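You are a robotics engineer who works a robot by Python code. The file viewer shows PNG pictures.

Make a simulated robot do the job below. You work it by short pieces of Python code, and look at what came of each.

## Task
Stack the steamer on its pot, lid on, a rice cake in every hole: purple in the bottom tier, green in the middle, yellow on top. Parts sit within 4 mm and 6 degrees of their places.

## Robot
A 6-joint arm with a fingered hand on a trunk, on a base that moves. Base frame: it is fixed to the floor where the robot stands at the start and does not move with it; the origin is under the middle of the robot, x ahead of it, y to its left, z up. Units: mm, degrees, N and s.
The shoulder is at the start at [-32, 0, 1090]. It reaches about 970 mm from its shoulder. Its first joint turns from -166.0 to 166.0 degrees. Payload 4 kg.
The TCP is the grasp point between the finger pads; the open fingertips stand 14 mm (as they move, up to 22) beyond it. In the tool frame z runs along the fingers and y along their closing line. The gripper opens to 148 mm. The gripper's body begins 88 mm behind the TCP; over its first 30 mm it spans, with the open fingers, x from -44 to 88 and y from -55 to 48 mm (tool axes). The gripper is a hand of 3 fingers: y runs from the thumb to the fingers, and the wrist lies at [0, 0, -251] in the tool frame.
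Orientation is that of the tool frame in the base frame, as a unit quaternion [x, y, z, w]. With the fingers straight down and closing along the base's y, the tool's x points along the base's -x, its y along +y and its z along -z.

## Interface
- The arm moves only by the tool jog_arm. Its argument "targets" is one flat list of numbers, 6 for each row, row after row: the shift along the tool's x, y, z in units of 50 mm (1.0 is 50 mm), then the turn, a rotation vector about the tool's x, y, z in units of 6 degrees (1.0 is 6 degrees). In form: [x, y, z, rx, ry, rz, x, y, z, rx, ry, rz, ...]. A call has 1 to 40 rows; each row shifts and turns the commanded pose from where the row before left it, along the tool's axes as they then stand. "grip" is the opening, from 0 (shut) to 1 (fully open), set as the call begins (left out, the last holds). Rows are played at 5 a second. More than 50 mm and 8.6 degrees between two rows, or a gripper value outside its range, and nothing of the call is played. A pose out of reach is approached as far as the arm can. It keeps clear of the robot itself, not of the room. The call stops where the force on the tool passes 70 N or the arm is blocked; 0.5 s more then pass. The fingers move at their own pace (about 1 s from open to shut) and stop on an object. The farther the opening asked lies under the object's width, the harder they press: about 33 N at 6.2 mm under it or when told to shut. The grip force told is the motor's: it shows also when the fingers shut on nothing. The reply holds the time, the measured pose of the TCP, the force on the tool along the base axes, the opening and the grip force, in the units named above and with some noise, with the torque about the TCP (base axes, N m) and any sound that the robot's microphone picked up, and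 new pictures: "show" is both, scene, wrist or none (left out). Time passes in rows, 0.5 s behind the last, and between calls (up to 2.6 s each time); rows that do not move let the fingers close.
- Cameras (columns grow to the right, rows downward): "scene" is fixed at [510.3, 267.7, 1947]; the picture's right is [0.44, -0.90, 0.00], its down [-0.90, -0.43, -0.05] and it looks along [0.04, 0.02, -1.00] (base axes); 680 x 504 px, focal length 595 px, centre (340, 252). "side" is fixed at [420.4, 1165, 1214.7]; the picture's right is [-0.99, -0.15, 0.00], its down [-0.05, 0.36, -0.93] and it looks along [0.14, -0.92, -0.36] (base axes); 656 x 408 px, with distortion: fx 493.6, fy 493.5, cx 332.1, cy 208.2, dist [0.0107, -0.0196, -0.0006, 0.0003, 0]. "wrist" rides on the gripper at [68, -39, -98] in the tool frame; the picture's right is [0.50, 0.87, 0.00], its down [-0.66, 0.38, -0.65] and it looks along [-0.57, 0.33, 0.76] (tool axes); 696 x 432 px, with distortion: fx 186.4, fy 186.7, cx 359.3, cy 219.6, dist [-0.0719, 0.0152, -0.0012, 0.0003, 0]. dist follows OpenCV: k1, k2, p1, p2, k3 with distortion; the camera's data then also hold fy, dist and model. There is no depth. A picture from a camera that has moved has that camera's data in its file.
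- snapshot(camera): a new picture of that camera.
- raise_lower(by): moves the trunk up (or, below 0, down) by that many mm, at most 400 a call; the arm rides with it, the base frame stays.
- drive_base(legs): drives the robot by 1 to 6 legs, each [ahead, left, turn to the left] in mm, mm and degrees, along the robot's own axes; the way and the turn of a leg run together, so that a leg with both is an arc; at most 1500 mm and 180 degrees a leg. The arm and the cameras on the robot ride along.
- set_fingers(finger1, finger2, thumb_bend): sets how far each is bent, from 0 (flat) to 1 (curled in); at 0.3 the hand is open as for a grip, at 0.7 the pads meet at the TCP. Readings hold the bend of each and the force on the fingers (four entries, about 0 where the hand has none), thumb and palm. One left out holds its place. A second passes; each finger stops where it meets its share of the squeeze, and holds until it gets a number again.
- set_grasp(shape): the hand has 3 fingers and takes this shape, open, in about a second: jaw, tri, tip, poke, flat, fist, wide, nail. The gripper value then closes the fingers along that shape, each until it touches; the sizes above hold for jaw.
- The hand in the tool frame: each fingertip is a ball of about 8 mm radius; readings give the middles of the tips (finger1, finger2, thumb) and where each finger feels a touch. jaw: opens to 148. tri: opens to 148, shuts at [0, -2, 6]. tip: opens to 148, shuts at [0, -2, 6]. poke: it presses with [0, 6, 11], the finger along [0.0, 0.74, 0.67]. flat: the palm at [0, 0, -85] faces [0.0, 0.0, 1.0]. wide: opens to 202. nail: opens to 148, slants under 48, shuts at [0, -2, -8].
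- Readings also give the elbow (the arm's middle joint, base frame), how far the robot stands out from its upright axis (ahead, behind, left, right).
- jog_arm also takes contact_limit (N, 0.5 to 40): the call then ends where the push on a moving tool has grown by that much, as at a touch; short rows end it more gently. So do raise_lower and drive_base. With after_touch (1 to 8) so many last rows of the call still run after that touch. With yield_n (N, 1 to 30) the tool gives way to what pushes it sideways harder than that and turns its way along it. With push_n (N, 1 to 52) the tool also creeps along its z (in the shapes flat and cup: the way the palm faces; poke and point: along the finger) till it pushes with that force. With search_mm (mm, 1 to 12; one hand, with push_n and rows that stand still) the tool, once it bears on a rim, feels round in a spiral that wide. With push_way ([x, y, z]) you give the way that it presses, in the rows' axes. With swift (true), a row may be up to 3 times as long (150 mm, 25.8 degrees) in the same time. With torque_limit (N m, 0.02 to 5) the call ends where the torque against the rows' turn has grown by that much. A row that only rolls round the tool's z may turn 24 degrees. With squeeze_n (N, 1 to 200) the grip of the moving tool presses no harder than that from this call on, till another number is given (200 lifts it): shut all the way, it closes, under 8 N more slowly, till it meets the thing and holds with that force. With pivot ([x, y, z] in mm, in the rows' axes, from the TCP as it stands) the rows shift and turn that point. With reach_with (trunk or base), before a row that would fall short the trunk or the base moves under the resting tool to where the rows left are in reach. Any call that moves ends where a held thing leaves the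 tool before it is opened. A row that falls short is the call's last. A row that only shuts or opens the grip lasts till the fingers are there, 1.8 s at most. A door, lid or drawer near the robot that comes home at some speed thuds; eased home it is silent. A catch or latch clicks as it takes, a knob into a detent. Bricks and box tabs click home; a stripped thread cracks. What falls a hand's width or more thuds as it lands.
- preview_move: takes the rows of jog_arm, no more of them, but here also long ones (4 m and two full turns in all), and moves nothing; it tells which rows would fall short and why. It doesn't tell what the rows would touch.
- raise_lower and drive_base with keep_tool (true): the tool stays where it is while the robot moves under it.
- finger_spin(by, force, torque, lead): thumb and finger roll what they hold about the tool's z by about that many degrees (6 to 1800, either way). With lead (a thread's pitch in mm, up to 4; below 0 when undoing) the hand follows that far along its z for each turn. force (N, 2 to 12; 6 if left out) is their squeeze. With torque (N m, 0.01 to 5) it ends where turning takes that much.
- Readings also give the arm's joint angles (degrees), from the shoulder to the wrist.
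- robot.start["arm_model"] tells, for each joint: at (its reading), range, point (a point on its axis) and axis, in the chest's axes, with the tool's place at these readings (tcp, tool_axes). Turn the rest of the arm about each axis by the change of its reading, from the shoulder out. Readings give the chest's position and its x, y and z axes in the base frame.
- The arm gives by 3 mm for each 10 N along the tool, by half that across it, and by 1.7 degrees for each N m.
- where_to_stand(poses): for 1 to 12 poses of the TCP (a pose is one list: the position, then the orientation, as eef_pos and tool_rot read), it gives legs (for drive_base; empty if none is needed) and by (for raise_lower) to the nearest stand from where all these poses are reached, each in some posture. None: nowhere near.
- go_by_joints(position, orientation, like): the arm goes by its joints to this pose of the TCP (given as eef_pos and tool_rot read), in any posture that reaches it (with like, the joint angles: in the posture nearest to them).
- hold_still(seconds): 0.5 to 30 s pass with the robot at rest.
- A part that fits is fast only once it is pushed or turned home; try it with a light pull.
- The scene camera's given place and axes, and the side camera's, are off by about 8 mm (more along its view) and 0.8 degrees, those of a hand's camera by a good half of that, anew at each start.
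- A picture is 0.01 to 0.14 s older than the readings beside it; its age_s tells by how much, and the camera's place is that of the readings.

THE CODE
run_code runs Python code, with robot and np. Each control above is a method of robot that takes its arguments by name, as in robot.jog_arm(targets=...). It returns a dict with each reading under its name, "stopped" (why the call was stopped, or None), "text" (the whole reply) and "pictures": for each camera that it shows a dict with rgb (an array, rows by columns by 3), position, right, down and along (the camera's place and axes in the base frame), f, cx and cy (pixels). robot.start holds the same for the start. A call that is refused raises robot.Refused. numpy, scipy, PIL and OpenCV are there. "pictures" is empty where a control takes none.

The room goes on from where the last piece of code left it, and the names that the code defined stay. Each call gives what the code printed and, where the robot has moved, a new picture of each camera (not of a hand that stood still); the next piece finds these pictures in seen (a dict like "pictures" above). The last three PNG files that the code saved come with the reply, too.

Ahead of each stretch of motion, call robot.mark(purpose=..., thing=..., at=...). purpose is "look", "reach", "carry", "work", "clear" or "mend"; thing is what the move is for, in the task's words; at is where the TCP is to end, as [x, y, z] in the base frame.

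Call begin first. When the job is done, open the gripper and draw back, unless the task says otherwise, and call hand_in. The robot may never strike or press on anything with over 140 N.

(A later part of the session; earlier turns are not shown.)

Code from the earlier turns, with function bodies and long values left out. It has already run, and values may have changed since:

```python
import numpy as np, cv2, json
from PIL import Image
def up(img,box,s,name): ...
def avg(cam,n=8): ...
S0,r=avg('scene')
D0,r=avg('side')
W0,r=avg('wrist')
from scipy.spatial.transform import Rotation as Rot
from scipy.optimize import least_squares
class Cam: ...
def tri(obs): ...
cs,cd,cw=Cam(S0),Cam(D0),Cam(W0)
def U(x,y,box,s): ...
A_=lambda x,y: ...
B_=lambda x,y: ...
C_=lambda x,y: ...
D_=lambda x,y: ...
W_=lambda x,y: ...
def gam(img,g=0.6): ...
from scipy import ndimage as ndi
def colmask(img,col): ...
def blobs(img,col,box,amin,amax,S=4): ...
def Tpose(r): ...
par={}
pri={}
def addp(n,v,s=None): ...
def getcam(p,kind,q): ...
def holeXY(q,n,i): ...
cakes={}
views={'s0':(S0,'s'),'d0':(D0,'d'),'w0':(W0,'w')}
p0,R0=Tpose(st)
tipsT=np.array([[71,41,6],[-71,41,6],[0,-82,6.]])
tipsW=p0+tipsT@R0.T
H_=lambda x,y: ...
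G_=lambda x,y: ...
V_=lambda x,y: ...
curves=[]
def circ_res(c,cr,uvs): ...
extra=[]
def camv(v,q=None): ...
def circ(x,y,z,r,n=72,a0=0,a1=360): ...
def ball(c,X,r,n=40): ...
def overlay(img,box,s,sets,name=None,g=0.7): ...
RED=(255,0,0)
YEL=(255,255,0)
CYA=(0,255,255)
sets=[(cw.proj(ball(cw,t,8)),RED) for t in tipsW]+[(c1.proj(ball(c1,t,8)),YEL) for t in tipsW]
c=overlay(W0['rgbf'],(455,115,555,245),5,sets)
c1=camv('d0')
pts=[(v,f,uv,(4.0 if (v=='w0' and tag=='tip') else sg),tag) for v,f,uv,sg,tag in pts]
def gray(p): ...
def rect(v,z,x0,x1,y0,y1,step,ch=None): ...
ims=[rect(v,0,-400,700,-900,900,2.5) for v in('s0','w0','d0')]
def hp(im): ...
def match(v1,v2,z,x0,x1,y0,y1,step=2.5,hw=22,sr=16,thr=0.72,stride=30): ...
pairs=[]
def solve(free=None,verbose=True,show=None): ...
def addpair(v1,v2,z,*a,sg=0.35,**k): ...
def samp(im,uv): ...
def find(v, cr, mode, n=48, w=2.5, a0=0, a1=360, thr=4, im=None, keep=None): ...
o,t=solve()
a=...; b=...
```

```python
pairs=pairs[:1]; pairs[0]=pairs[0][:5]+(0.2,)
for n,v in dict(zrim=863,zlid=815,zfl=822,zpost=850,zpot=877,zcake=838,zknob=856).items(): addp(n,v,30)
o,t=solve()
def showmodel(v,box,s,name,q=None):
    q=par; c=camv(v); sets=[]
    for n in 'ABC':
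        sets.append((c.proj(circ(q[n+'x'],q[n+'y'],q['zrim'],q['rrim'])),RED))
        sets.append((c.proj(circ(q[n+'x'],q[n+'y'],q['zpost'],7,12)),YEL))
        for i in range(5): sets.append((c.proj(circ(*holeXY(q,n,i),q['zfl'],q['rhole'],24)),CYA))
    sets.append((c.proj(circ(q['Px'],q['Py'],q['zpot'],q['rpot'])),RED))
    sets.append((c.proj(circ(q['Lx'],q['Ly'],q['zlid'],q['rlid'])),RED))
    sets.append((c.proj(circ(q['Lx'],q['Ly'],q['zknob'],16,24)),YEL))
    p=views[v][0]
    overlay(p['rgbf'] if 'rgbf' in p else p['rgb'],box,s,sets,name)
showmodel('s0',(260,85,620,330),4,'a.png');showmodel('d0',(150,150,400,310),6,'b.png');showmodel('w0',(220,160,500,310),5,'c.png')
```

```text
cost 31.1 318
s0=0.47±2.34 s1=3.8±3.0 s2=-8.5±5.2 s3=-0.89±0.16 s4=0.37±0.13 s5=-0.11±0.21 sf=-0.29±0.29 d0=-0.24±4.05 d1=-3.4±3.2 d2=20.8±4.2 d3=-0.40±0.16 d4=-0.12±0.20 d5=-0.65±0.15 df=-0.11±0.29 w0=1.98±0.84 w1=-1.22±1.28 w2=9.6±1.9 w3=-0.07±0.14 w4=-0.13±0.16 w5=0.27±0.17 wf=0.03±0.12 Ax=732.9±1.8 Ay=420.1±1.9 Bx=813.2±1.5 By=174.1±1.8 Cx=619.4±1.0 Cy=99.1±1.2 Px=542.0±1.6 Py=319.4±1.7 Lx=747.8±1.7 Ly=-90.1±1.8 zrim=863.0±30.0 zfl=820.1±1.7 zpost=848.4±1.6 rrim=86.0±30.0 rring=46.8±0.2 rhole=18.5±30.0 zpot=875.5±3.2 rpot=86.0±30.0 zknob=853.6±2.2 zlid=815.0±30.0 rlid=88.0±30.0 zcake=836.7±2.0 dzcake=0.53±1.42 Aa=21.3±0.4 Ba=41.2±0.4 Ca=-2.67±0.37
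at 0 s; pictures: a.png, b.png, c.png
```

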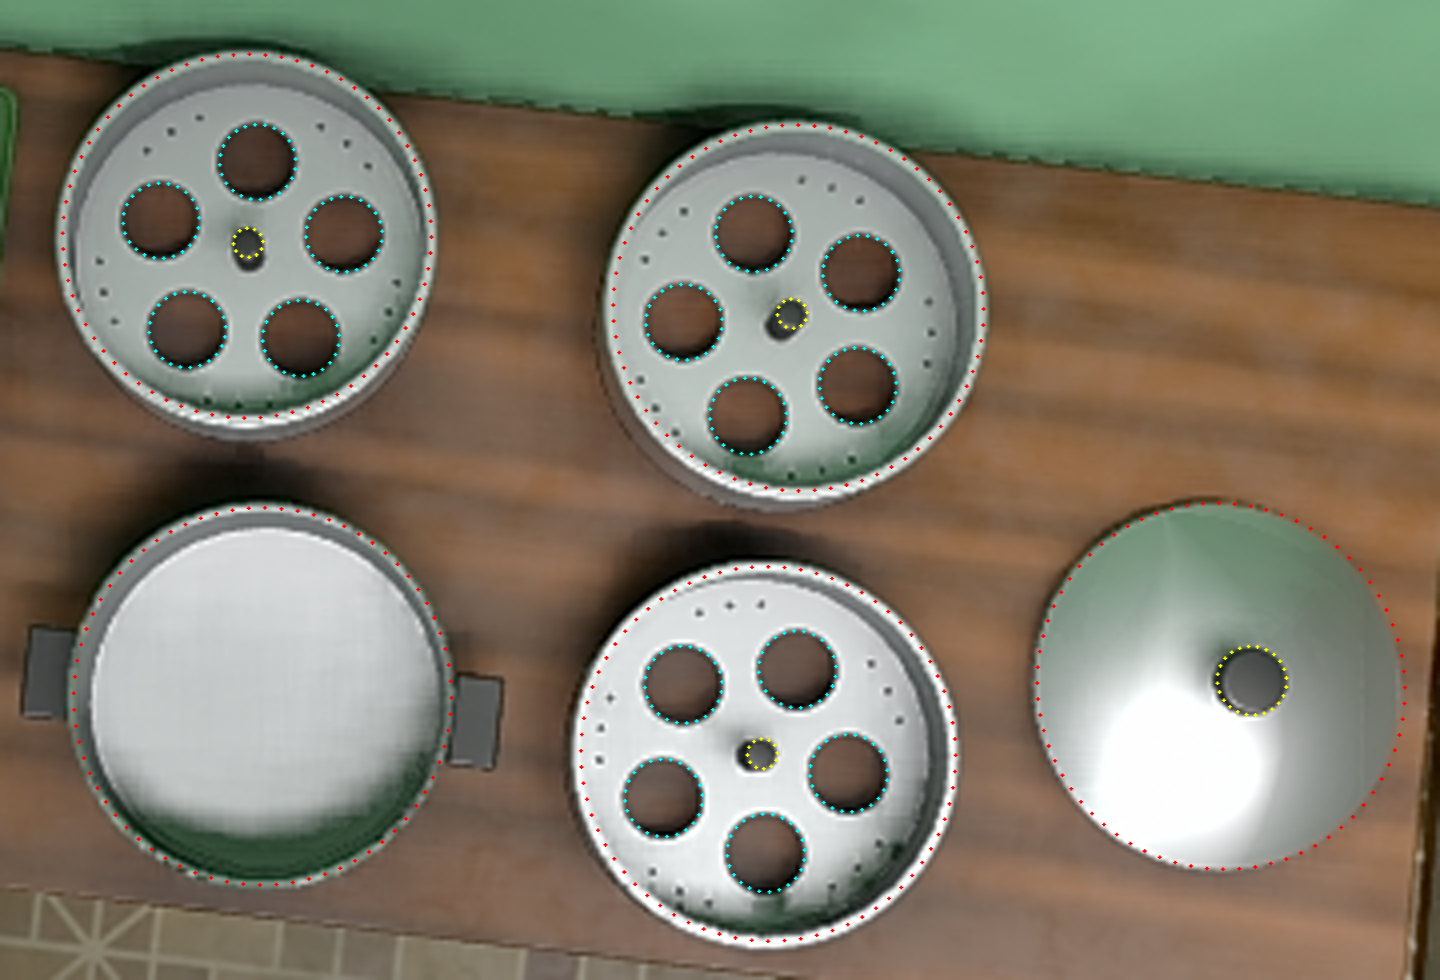

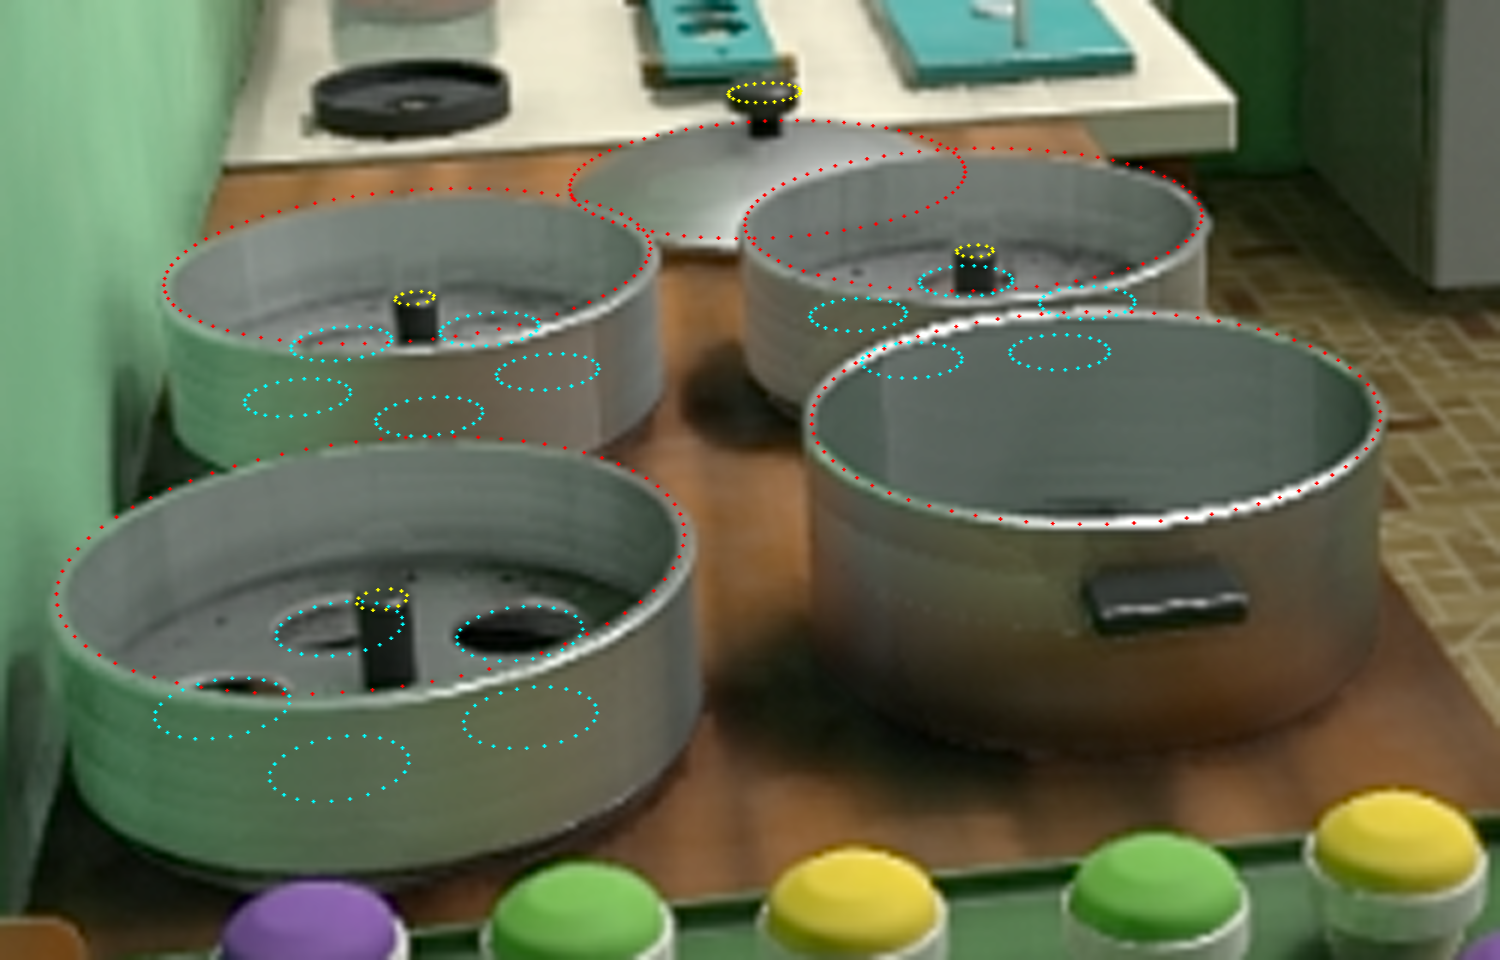

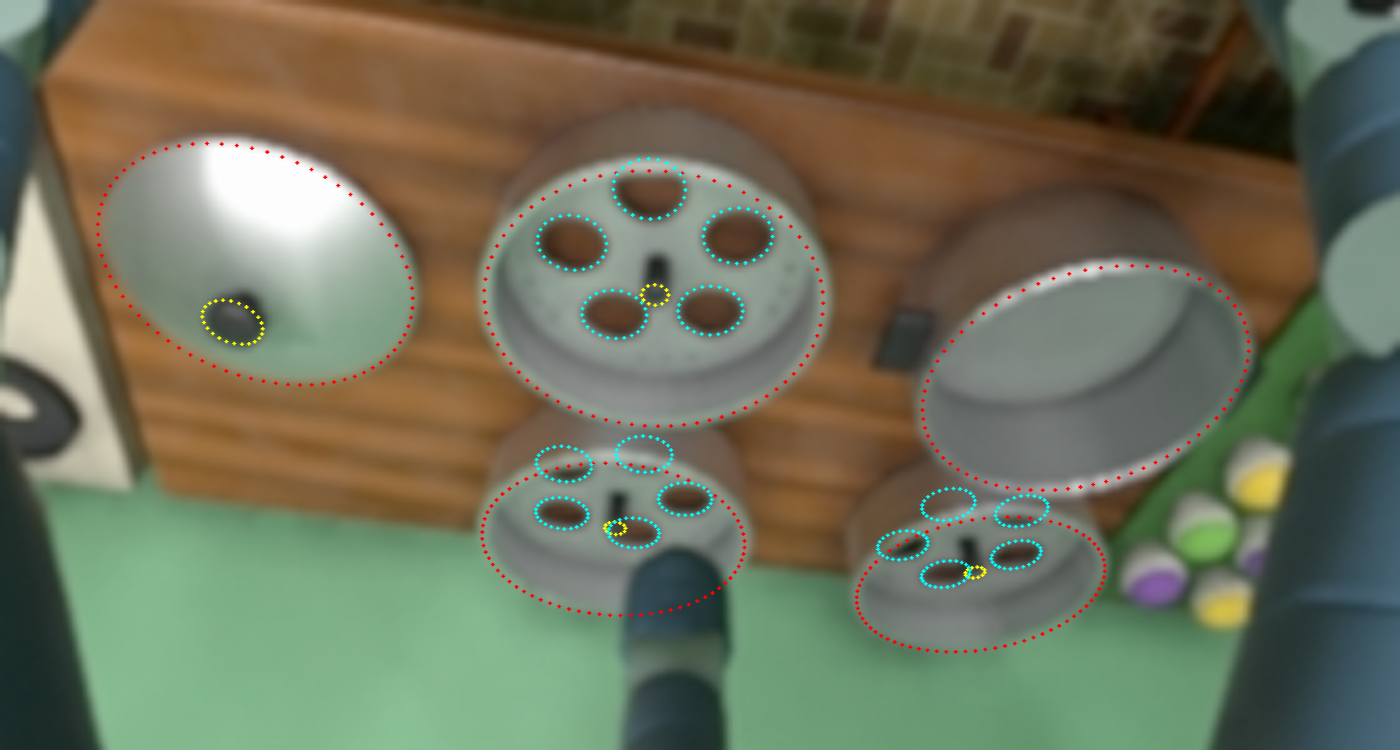

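```python
par['zrim']=860; par['rrim']=87; par['zlid']=811
for n in 'ABC': addp(n+'dr',0,3); addp(n+'dz',0,3)
def addcurve(v,fn,mode,sg,tag,**k):
    u=find(v,fn(par),mode,**k)
    if len(u)>=4: curves.append((v,fn,u,sg,tag))
    return u
def rimf(n): return lambda q:(q[n+'x'],q[n+'y'],q['zrim']+q[n+'dz'],q['rrim']+q[n+'dr'])
def holef(n,i,r='rhole'): return lambda q:(*holeXY(q,n,i),q['zfl'],q[r])
potf=lambda q:(q['Px'],q['Py'],q['zpot'],q['rpot']); lidf=lambda q:(q['Lx'],q['Ly'],q['zlid'],q['rlid'])
addp('rholew',18.5,2); addp('rknob',16,2)
pts=[p for p in pts if not(p[4][0]=='h' or p[4]=='pot')]
for it in range(2):
    curves=[]
    for n in 'ABC':
        for v in ('s0','d0','w0'): addcurve(v,rimf(n),'ridge',0.6,'rim'+n,thr=1.5,w=2.0,n=40,keep=(lambda X,uv:~((abs(uv[:,0]-355)<13)&(uv[:,1]>267))) if v=='w0' else None)
        for i in range(5): addcurve('s0',holef(n,i),+1,0.5,'hole'+n,n=12,w=1.5,thr=10)
    for n,ii in dict(C=[0,1,3,4],A=[0,1],B=[0,1,4]).items():
        for i in ii: addcurve('w0',holef(n,i,'rholew'),+1,0.5,'hole'+n,n=12,w=1.5,thr=8)
    for v in ('s0','d0','w0'): addcurve(v,potf,'ridge',0.6,'pot',thr=1.5,w=2.0,n=40)
    for v in ('s0','w0'): addcurve(v,lidf,0,0.6,'lid',thr=4,w=2.0,n=40)
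    addcurve('s0',lambda q:(q['Lx'],q['Ly'],q['zknob']-2,q['rknob']),+1,0.6,'knob',n=16,w=2)
    o,t=solve(verbose=it==1)
for a,b in zip(o,t):
    if np.sqrt((a**2).mean())>0.9: print(b,len(a),np.sqrt((a**2).mean())*b[2], a*b[2] if len(a)<3 else '')
```

```text
cost 104.1 1130
s0=0.74±1.73 s1=1.81±2.36 s2=-9.5±4.7 s3=-0.80±0.11 s4=0.42±0.08 s5=-0.02±0.20 sf=-0.27±0.25 d0=-1.07±3.94 d1=-2.55±1.75 d2=17.5±3.8 d3=-0.36±0.08 d4=-0.20±0.19 d5=-0.46±0.10 df=-0.13±0.28 w0=1.61±0.68 w1=-2.10±0.93 w2=8.2±1.2 w3=-0.04±0.09 w4=-0.23±0.15 w5=0.30±0.16 wf=0.04±0.12 Ax=732.3±1.7 Ay=421.5±1.8 Bx=813.0±1.3 By=175.5±1.7 Cx=619.0±0.9 Cy=100.1±1.1 Px=541.6±1.3 Py=320.9±1.2 Lx=748.0±1.3 Ly=-89.2±1.4 zrim=858.4±2.0 zfl=820.0±1.1 zpost=846.7±1.2 rrim=86.8±1.7 rring=46.8±0.2 rhole=19.5±0.1 zpot=874.5±0.9 rpot=86.2±0.3 zknob=853.4±1.4 zlid=810.4±1.3 rlid=88.4±0.3 zcake=835.3±1.5 dzcake=0.45±1.21 Aa=21.5±0.3 Ba=41.1±0.3 Ca=-2.71±0.28 Adr=-0.03±1.73 Adz=-0.05±1.76 Bdr=0.08±1.73 Bdz=-0.41±1.75 Cdr=-0.04±1.73 Cdz=0.41±1.76 rholew=17.5±0.2 rknob=16.5±0.3
('d0', 'p1', 0.5) 2 0.5015093006616219 [ 0.   -0.71]
('w0', 'knob', 0.5) 2 0.5141685937973647 [-0.03  0.73]
('d0', 'tip', 0.5) 2 0.45362328356981296 [0.64 0.  ]
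('s0', 'tip', 0.5) 2 0.7509641682500292 [-0.03  1.06]
('w0', 'tip', 4.0) 2 5.314412086724998 [7.13 2.37]
at 0 s; pictures: none, as the robot has not moved
```

```python
for n in 'ABC':
    for k in('dr','dz'): addp(n+k,0,0.2)
o,t=solve(verbose=False)
q=par; c=camv('d0'); s_=camv('s0'); w_=camv('w0')
Z_=lambda x,y:U(x,y,(150,215),11)
def fitc(c,uvs,x,y,r=None,z=None):
    uvs=np.array(uvs)
    f=lambda p:circ_res(c,(x,y,p[0] if z is None else z,p[1] if r is None else r),uvs)
    s=least_squares(f,[820,40 if r is None else r]); return s.x,np.abs(s.fun).max()
print('tier wall bottom',fitc(c,[Z_(300,835),Z_(600,884),Z_(900,845),Z_(1130,758),Z_(170,740)],q['Ax'],q['Ay'],r=88.5))
for r in (78,80,82,84): print('foot',r,fitc(c,[Z_(400,910),Z_(760,915),Z_(1100,822)],q['Ax'],q['Ay'],r=r))
print('floor edge',fitc(c,[Z_(300,415),Z_(500,335),Z_(800,302),Z_(1050,335)],q['Ax'],q['Ay'],r=85))
Y_=lambda x,y:U(x,y,(245,155),10)
print('pot bottom',fitc(c,[Y_(850,1210),Y_(1150,1175),Y_(620,1180)],q['Px'],q['Py'],r=87))
# table corners
print('table corner',tri([(s_,B_(990,192)),(w_,U(160,495,(220,160),5))]), tri([(s_,B_(920,1025)),(w_,W_(165,92))]),tri([(s_,B_(990,192)),(c,D_(222,168))]),tri([(s_,B_(920,1025)),(c,D_(1078,122))]))
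print('tray corner',tri([(s_,A_(82,848)),(c,C_(1320,890))]),tri([(s_,A_(522,893)),(c,C_(1085,546))]))
for u in [A_(158,62),A_(45,890),B_(990,192),B_(920,1025)]: print('table',s_.atz(u,800))
sets=[]
for n in ['p3','y4','g1']:
    x,y=q[n+'x'],q[n+'y']
    sets+= [(c.proj(circ(x,y,832,22,40)),RED),(c.proj(circ(x,y,822,22,40)),CYA),(c.proj(circ(x,y,803,15,30)),YEL),(c.proj(circ(x,y,843,10,20)),YEL)]
overlay(D0['rgbf'],(270,300,460,400),8,sets,'a.png',0.6)
print({n:np.round([q[n+'x'],q[n+'y']],1).tolist() for n in cakes})
# finger hinges: hinge dots in side view for finger1 and finger2, intersected with each finger's plane (offset 9 mm)
for k,(dots,ang) in enumerate([([H_(900,432),H_(945,610)],30),([H_(337,433),H_(277,611)],150)]):
    e=np.array([np.cos(np.radians(ang)),np.sin(np.radians(ang)),0]); nrm=np.array([-e[1],e[0],0]); nrm*=np.sign(nrm[1])
    for uv in dots:
        o_=R0.T@(c.pos-p0); d=R0.T@c.ray(uv); tt=(9-o_@nrm)/(d@nrm); X=o_+tt*d; print(k,'r',X@e,'z',X[2])
print(tri([(c,H_(1005,130)),(c,H_(1005,131))])[0] if 0 else '', c.proj(w_.pos),c.proj(cw.pos),H_(975,122))
```

```text
tier wall bottom (array([810.84,  88.5 ]), np.float64(1.341748542441765))
foot 78 (array([795.77,  78.  ]), np.float64(0.9299374780270946))
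foot 80 (array([797.18,  80.  ]), np.float64(0.8515683577185824))
foot 82 (array([798.57,  82.  ]), np.float64(0.7794333385276095))
foot 84 (array([799.95,  84.  ]), np.float64(0.712690156895466))
floor edge (array([822.32,  85.  ]), np.float64(1.2035195971217443))
pot bottom (array([802.04,  87.  ]), np.float64(0.2661064505943894))
table corner (array([1016.95, -107.75,  800.8 ]), [array([0.2, 0. ]), array([ 0.1, -0. ])]) (array([ 630.23, -230.43,  778.75]), [array([-11.1,  -3.6]), array([-9.5, -1.5])]) (array([1015.65, -107.25,  801.64]), [array([-0.1,  0.4]), array([-0.3, -0.1])]) (array([ 630.59, -245.04,  796.75]), [array([-0.1,  0.4]), array([-0.2, -0. ])])
tray corner (array([340.35, 643.31, 811.3 ]), [array([ 0.2, -0.3]), array([ 0.5, -0. ])]) (array([413.08, 442.23, 810.37]), [array([ 0.1, -0.1]), array([ 0.2, -0. ])])
table [702.81 790.63 800.  ]
table [311.96 654.07 800.  ]
table [1017.19 -107.59  800.  ]
table [ 630.98 -243.52  800.  ]
{'p0': [693.0, 575.9], 'p1': [625.4, 626.9], 'p2': [584.2, 695.4], 'p3': [463.3, 641.3], 'p4': [405.4, 559.9], 'g0': [632.1, 559.6], 'g1': [526.6, 662.7], 'g2': [547.6, 604.0], 'g3': [478.0, 587.1], 'g4': [497.0, 528.1], 'y0': [688.8, 654.0], 'y1': [654.7, 708.0], 'y2': [568.6, 544.8], 'y3': [440.8, 500.1], 'y4': [384.3, 614.2]}
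0 r 66.21847443641825 z -45.623668991224285
0 r 78.13187203828534 z -13.676356280908308
1 r 66.93076474134905 z -45.822572691640616
1 r 78.75103580105413 z -13.421171497557353
 [447.47  15.81] [448.75  12.19] [448.18  10.64]
at 0 s; pictures: a.png
```

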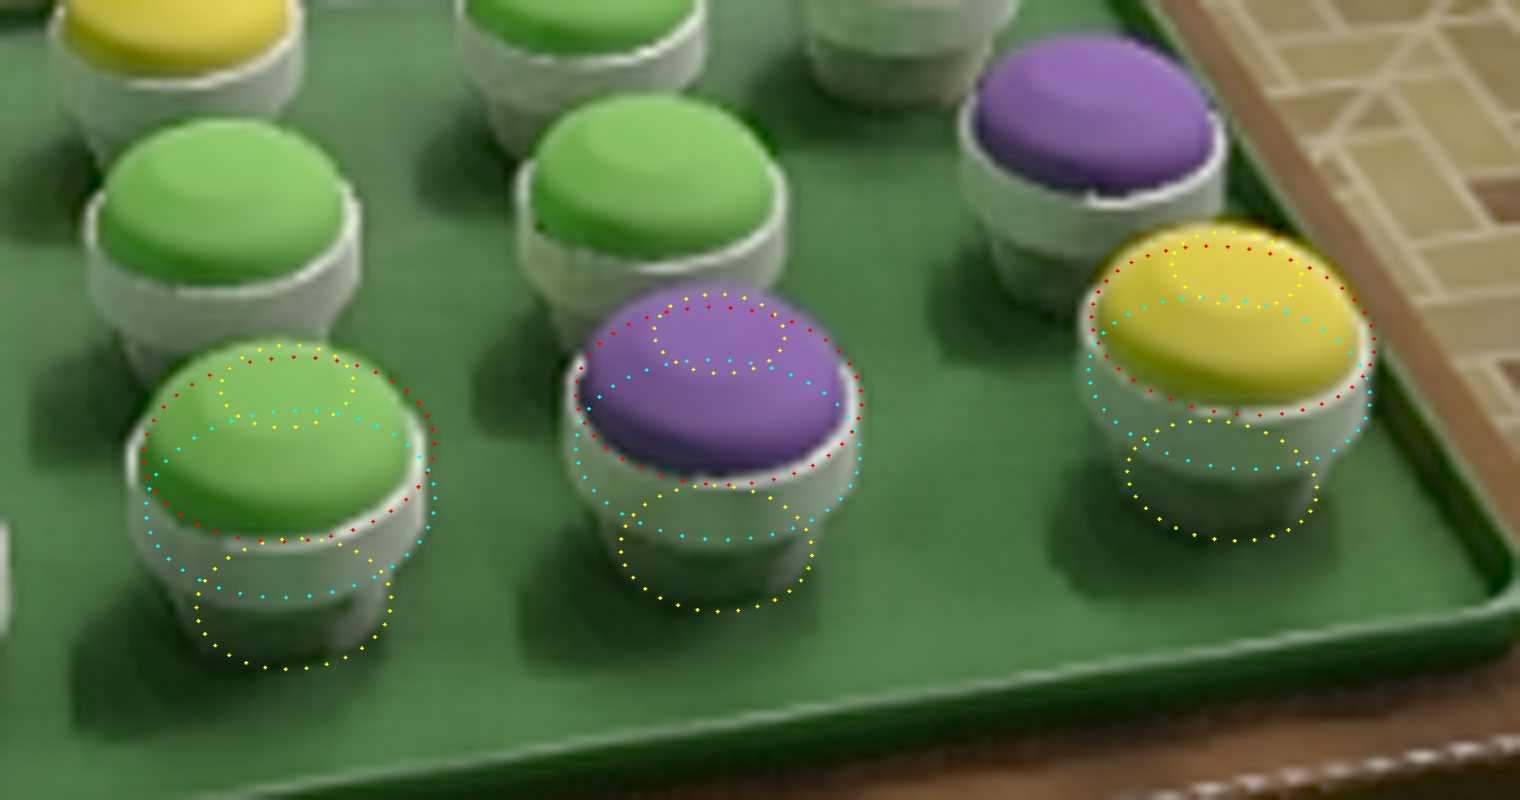

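```python
TH=np.radians(19.6); eu=np.array([np.cos(TH),np.sin(TH),0]); ev=np.array([-np.sin(TH),np.cos(TH),0])
def uvz(X): return np.array([X@eu,X@ev,X[2]])
def Rdown(yaw): # yaw 0 = start orientation
    return Rot.from_euler('z',yaw,degrees=True).as_matrix()@np.array([[-1,0,0],[0,1,0],[0,0,-1.]])
def quat(R): return Rot.from_matrix(R).as_quat().tolist()
poses=[]
for x,y,z in [(par['y1x'],par['y1y'],838),(par['y0x'],par['y0y'],838),(par['p0x'],par['p0y'],838),(par['y4x'],par['y4y'],838),(par['Bx'],par['By'],840),(par['Lx'],par['Ly'],855),(par['Px'],par['Py'],1110),(par['Px']-40,par['Py']-20,900)]:
    poses.append([x,y,z]+quat(Rdown(20)))
print(robot.where_to_stand(poses=poses)['text'])
up(gam(S0['rgbf'],0.55),(0,30,200,330),4,'a.png')
up(gam(D0['rgbf'],0.55),(0,200,240,408),5,'b.png')
up(gam(D0['rgbf'],0.6),(460,60,656,408),3,'c.png')
```

```text
legs: [[300.0, 300.0, 0.0], [0.0, 0.0, 15.0]]
by: -100.0
at 0 s; pictures: scene, wrist, side, a.png, b.png, c.png
```

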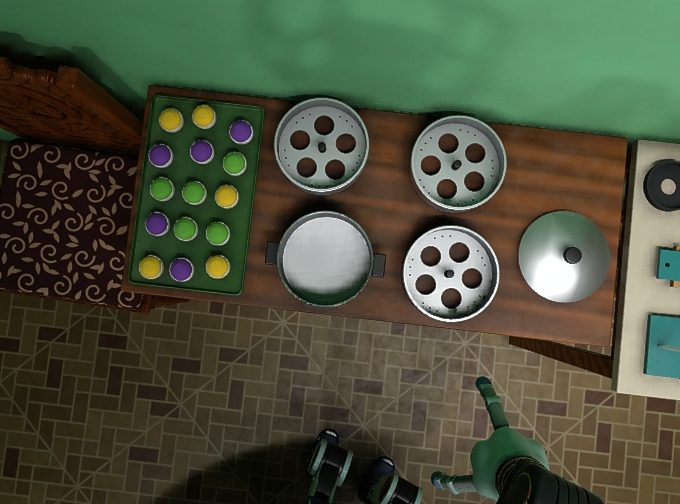

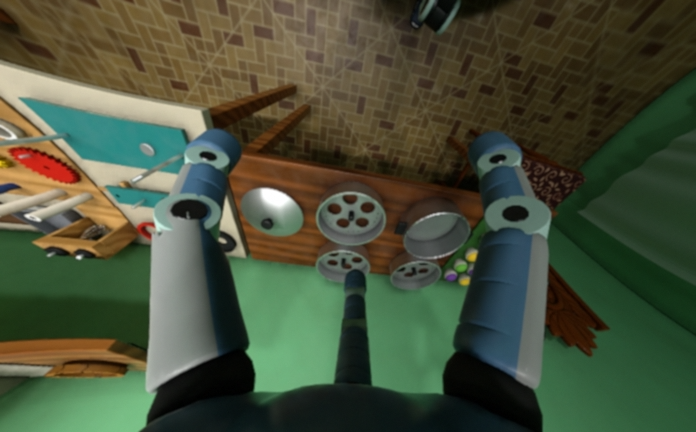

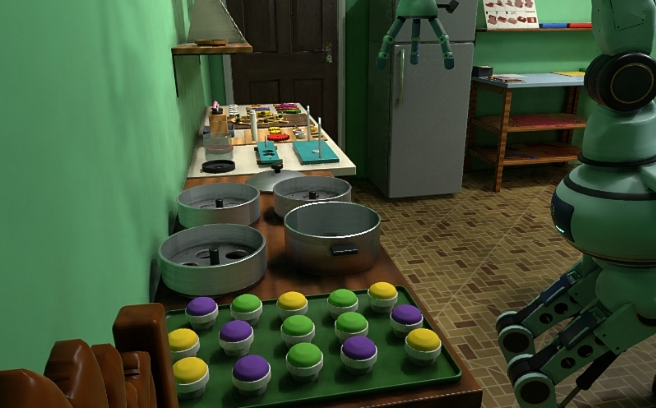

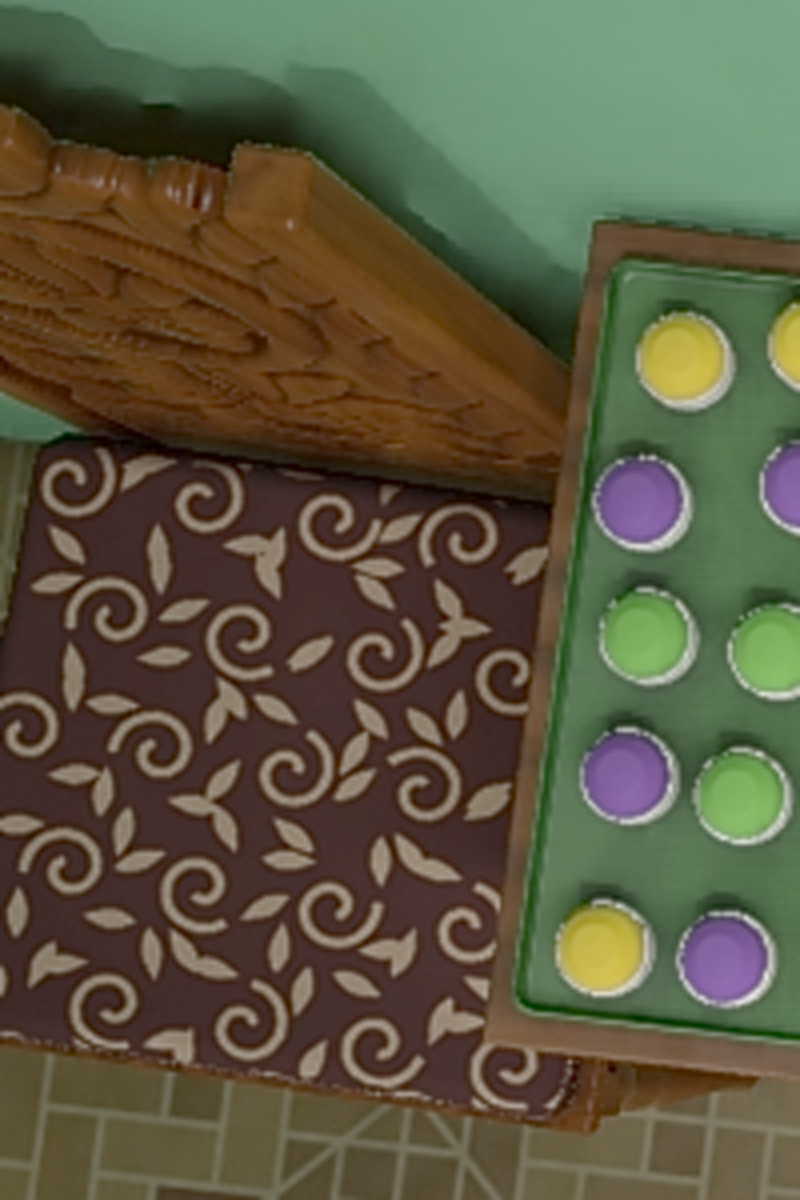

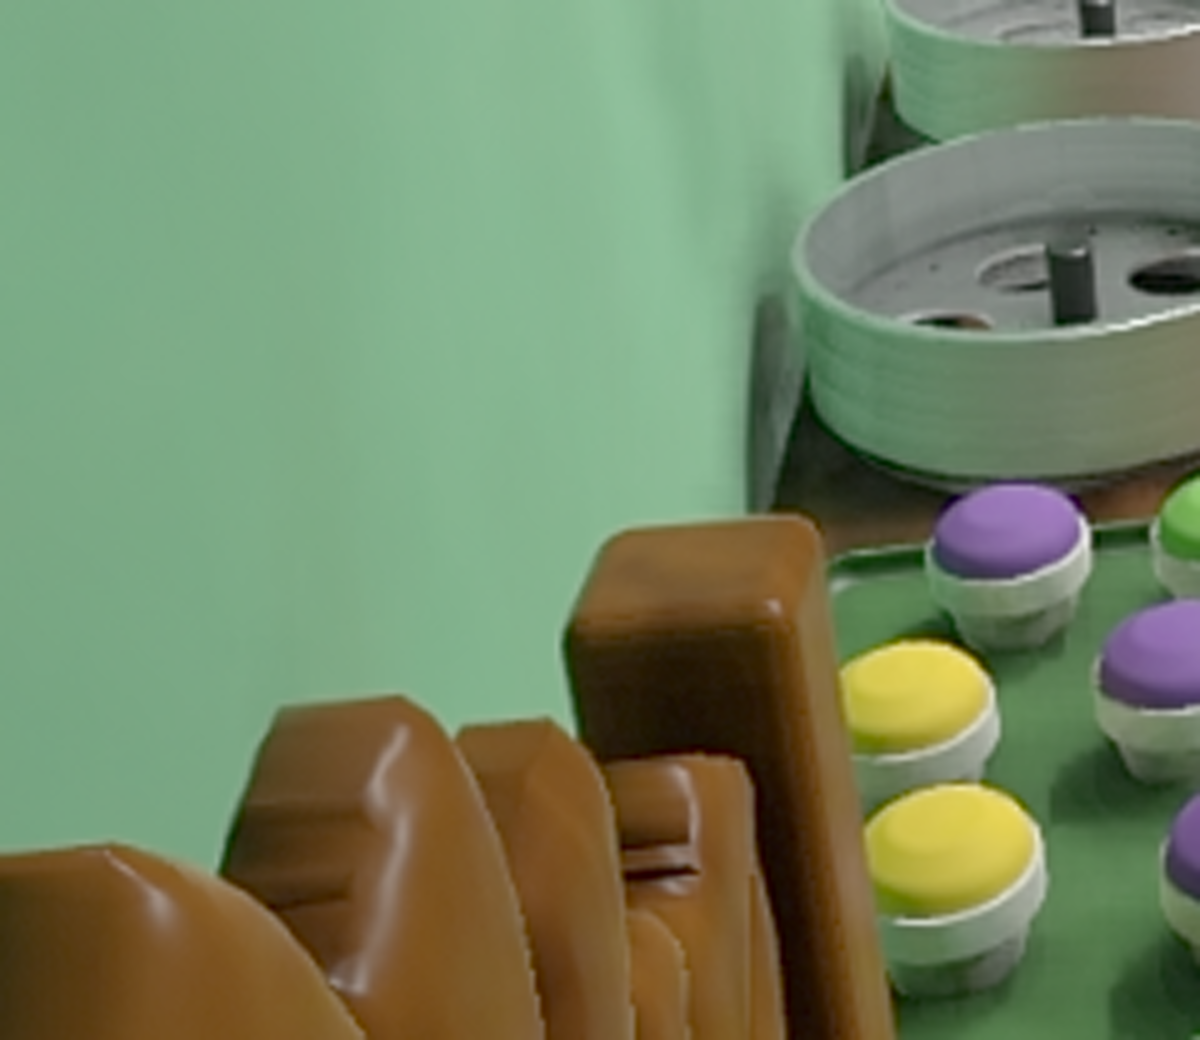

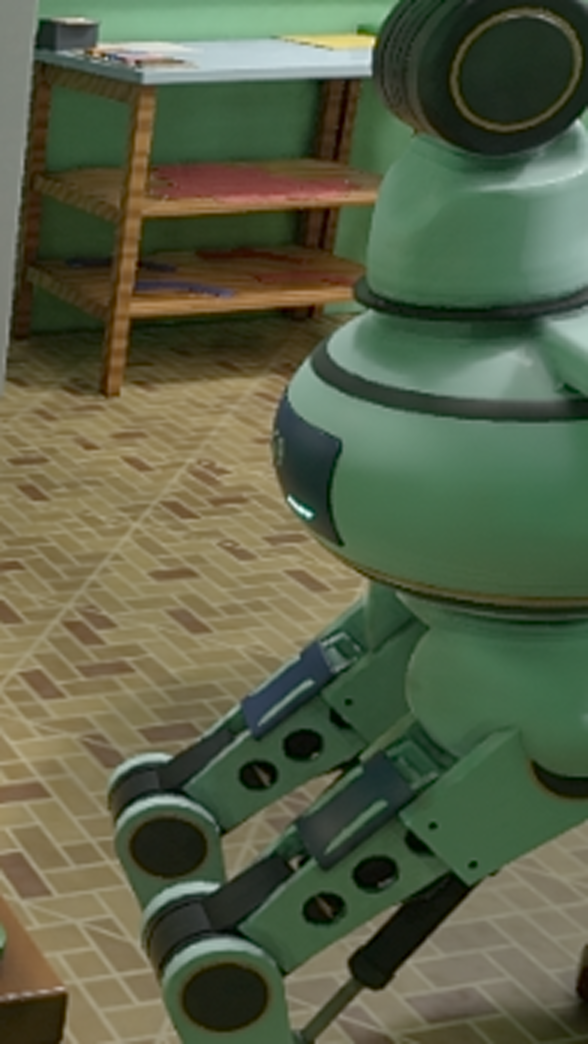

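```python
s_,c=camv('s0'),camv('d0')
print('chair post',uvz(tri([(s_,U(268,190,(0,30),4)),(c,U(695,570,(0,200),5))])[0]))
K,e=tri([(s_,G_(0,0)*0+np.array([330,458.])),(c,U(205,950,(460,60),3))]); print('knee',K,e)
print('belly', [c.pos+c.ray(U(273,450,(460,60),3))*t for t in [(0-c.pos[1])/c.ray(U(273,450,(460,60),3))[1]]])
for uv,y in [((143,935),100),((108,795),-70)]:
    d=c.ray(U(*uv,(460,60),3)); print('knee front',c.pos+d*(y-c.pos[1])/d[1])
def row_to(p,R,p2,R2):
    return list(R.T@(np.array(p2)-p)/50)+list(np.degrees(Rot.from_matrix(R.T@R2).as_rotvec())/6)
for dist in (300,340,620,660,690,710):
    tgt=np.array([-32+dist*np.cos(0.45),dist*np.sin(0.45),838])
    print(dist,robot.preview_move(targets=row_to(p0,R0,tgt,Rdown(20)))['text'])
print(robot.preview_move(targets=row_to(p0,R0,[-32+330,0,1110],Rdown(0)))['text'])
```

```text
chair post [867.85 576.46 992.58]
knee [ 93.88 107.88 391.69] [array([-0.7,  1.2]), array([-1.5,  0. ])]
belly [array([ 66.56,   0.  , 789.64])]
knee front [138.12 100.   395.78]
knee front [140.6  -70.   417.14]
300 every row is in reach
fingertips at the last pose, as now bent (base frame): [[157.0, 143.0, 831.0], [290.0, 192.0, 831.0], [266.0, 52.0, 831.0]]
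340 every row is in reach
fingertips at the last pose, as now bent (base frame): [[193.0, 161.0, 831.0], [326.0, 210.0, 831.0], [302.0, 70.0, 831.0]]
620 every row is in reach
fingertips at the last pose, as now bent (base frame): [[445.0, 283.0, 831.0], [578.0, 332.0, 831.0], [554.0, 192.0, 831.0]]
660 every row is in reach
fingertips at the last pose, as now bent (base frame): [[481.0, 301.0, 831.0], [614.0, 349.0, 831.0], [590.0, 210.0, 831.0]]
690 every row is in reach
fingertips at the last pose, as now bent (base frame): [[508.0, 314.0, 831.0], [641.0, 363.0, 831.0], [617.0, 223.0, 831.0]]
710 every row is in reach
fingertips at the last pose, as now bent (base frame): [[526.0, 322.0, 831.0], [659.0, 371.0, 831.0], [635.0, 231.0, 831.0]]
every row is in reach
fingertips at the last pose, as now bent (base frame): [[227.0, 40.0, 1103.0], [369.0, 40.0, 1103.0], [298.0, -83.0, 1103.0]]
at 0 s; pictures: scene, wrist, side
```

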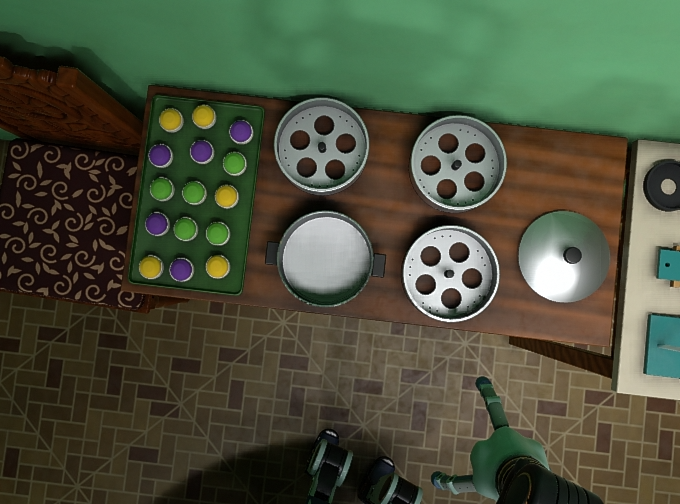

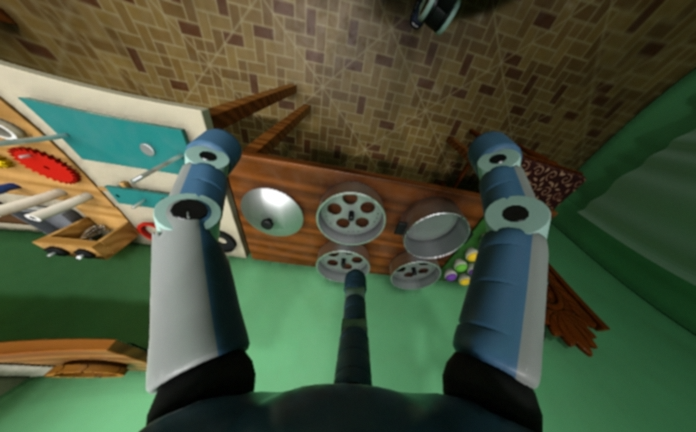

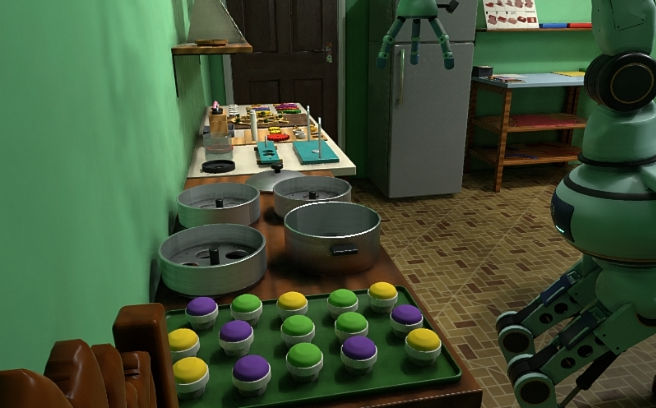

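```python
goal=300*eu+165*ev; th=np.radians(19.6)
V=np.array([[np.sin(th)/th,-(1-np.cos(th))/th],[(1-np.cos(th))/th,np.sin(th)/th]])
al=np.linalg.solve(V,goal[:2]-np.array([2,0.]))
print(goal,al)
robot.mark(purpose='reach',thing='bottom tier of the steamer',at=[par['Ax'],par['Ay'],828])
r=robot.drive_base(legs=[[float(al[0]),float(al[1]),19.6]])
print(r['text'])
```

```text
[227.27 256.07   0.  ] [266.87 215.04]
time_s: 2.9
eef_pos: [603.5, 387.0, 1126.4]
tool_rot: [-0.172, 0.985, 0.001, 0.0]
ft_force: [0.0, 0.9, 0.0]
torque: [-0.01, 0.0, 0.02]
finger_gap: 147.9
finger_force: 0.0
shape: jaw
bend: [0.3, 0.3, 0.3]
finger forces: [0.0, 0.0, 0.1, 0.0, 0.1, 0.1]
fingertips: [[71.4, 41.2, 5.7], [-71.0, 41.1, 5.7], [0.2, -82.2, 6.3]]
joint angles: [0.8, -0.5, 0.0, 100.3, 0.1, 71.0, -90.8]
elbow: [280.9, 276.2, 1456.1]
trunk travel left (down, up): [-242.0, 75.0]
robot x, y, heading: [225.7, 256.8, 19.7]
stands out: [484.0, 296.0, 332.0, 260.0]
chest position: [167.3, 235.6, 1094.1]
chest axes: [[0.9286, 0.3348, -0.1597], [-0.3392, 0.9407, -0.0001], [0.1502, 0.0543, 0.9872]]
at 3 s; pictures: scene, wrist, side
```

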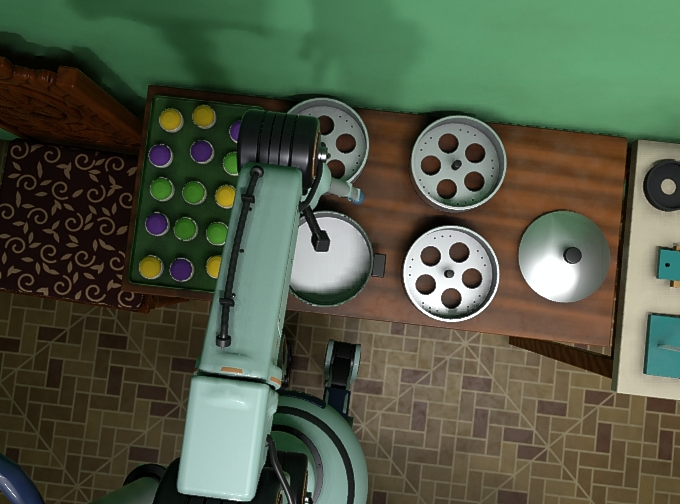

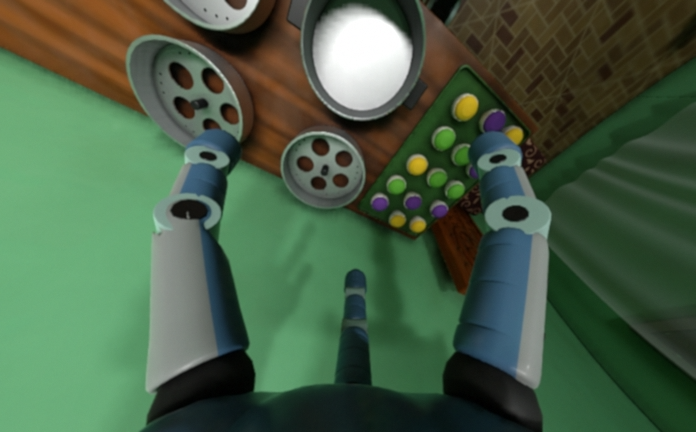

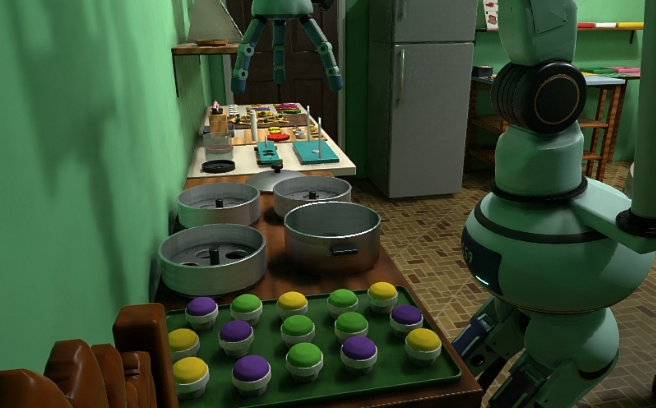

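```python
def avg(cam,n=5):
    ims=[];ps=[]
    for i in range(n):
        r=robot.snapshot(camera=cam); p=r['pictures'][cam]; ims.append(p['rgb'].astype(np.float32)); ps.append(p)
    p=dict(p)
    for k in('position','right','down','along'): p[k]=np.mean([x[k] for x in ps],0)
    p['psd']=np.std([x['position'] for x in ps],0)
    p['rgbf']=np.mean(ims,0); p['rgb']=np.clip(p['rgbf']+0.5,0,255).astype(np.uint8)
    return p
def addview(name,p,kind,sp=0.3,sr=0.06):
    views[name]=(p,kind)
    if kind=='w':
        for k in 'xyz': addp(f'{name}_{k}',0,sp)
        for k in 'abc': addp(f'{name}_{k}',0,sr)
last=r
W1=avg('wrist'); print(W1['psd'],W1['position'],r.keys()); addview('w1',W1,'w'); addview('w0',W0,'w')
D1=avg('side'); S1=avg('scene')
showmodel('w1',(110,0,560,260),3,'a.png')
c=camv('d0'); p1,R1=Tpose(r)
overlay(D1['rgbf'],(220,0,360,105),9,[(c.proj(ball(c,t,9.5)),YEL) for t in p1+tipsT@R1.T],'b.png',0.55);
```

```text
[0. 0. 0.] [ 552.9  326.8 1224.8] dict_keys(['stopped', 'text', 'time_s', 'eef_pos', 'tool_rot', 'ft_force', 'torque', 'finger_gap', 'finger_force', 'shape', 'bend', 'finger forces', 'fingertips', 'joint angles', 'elbow', 'trunk travel left (down, up)', 'robot x, y, heading', 'stands out', 'chest position', 'chest axes', 'pictures'])
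at 3 s; pictures: a.png, b.png
```

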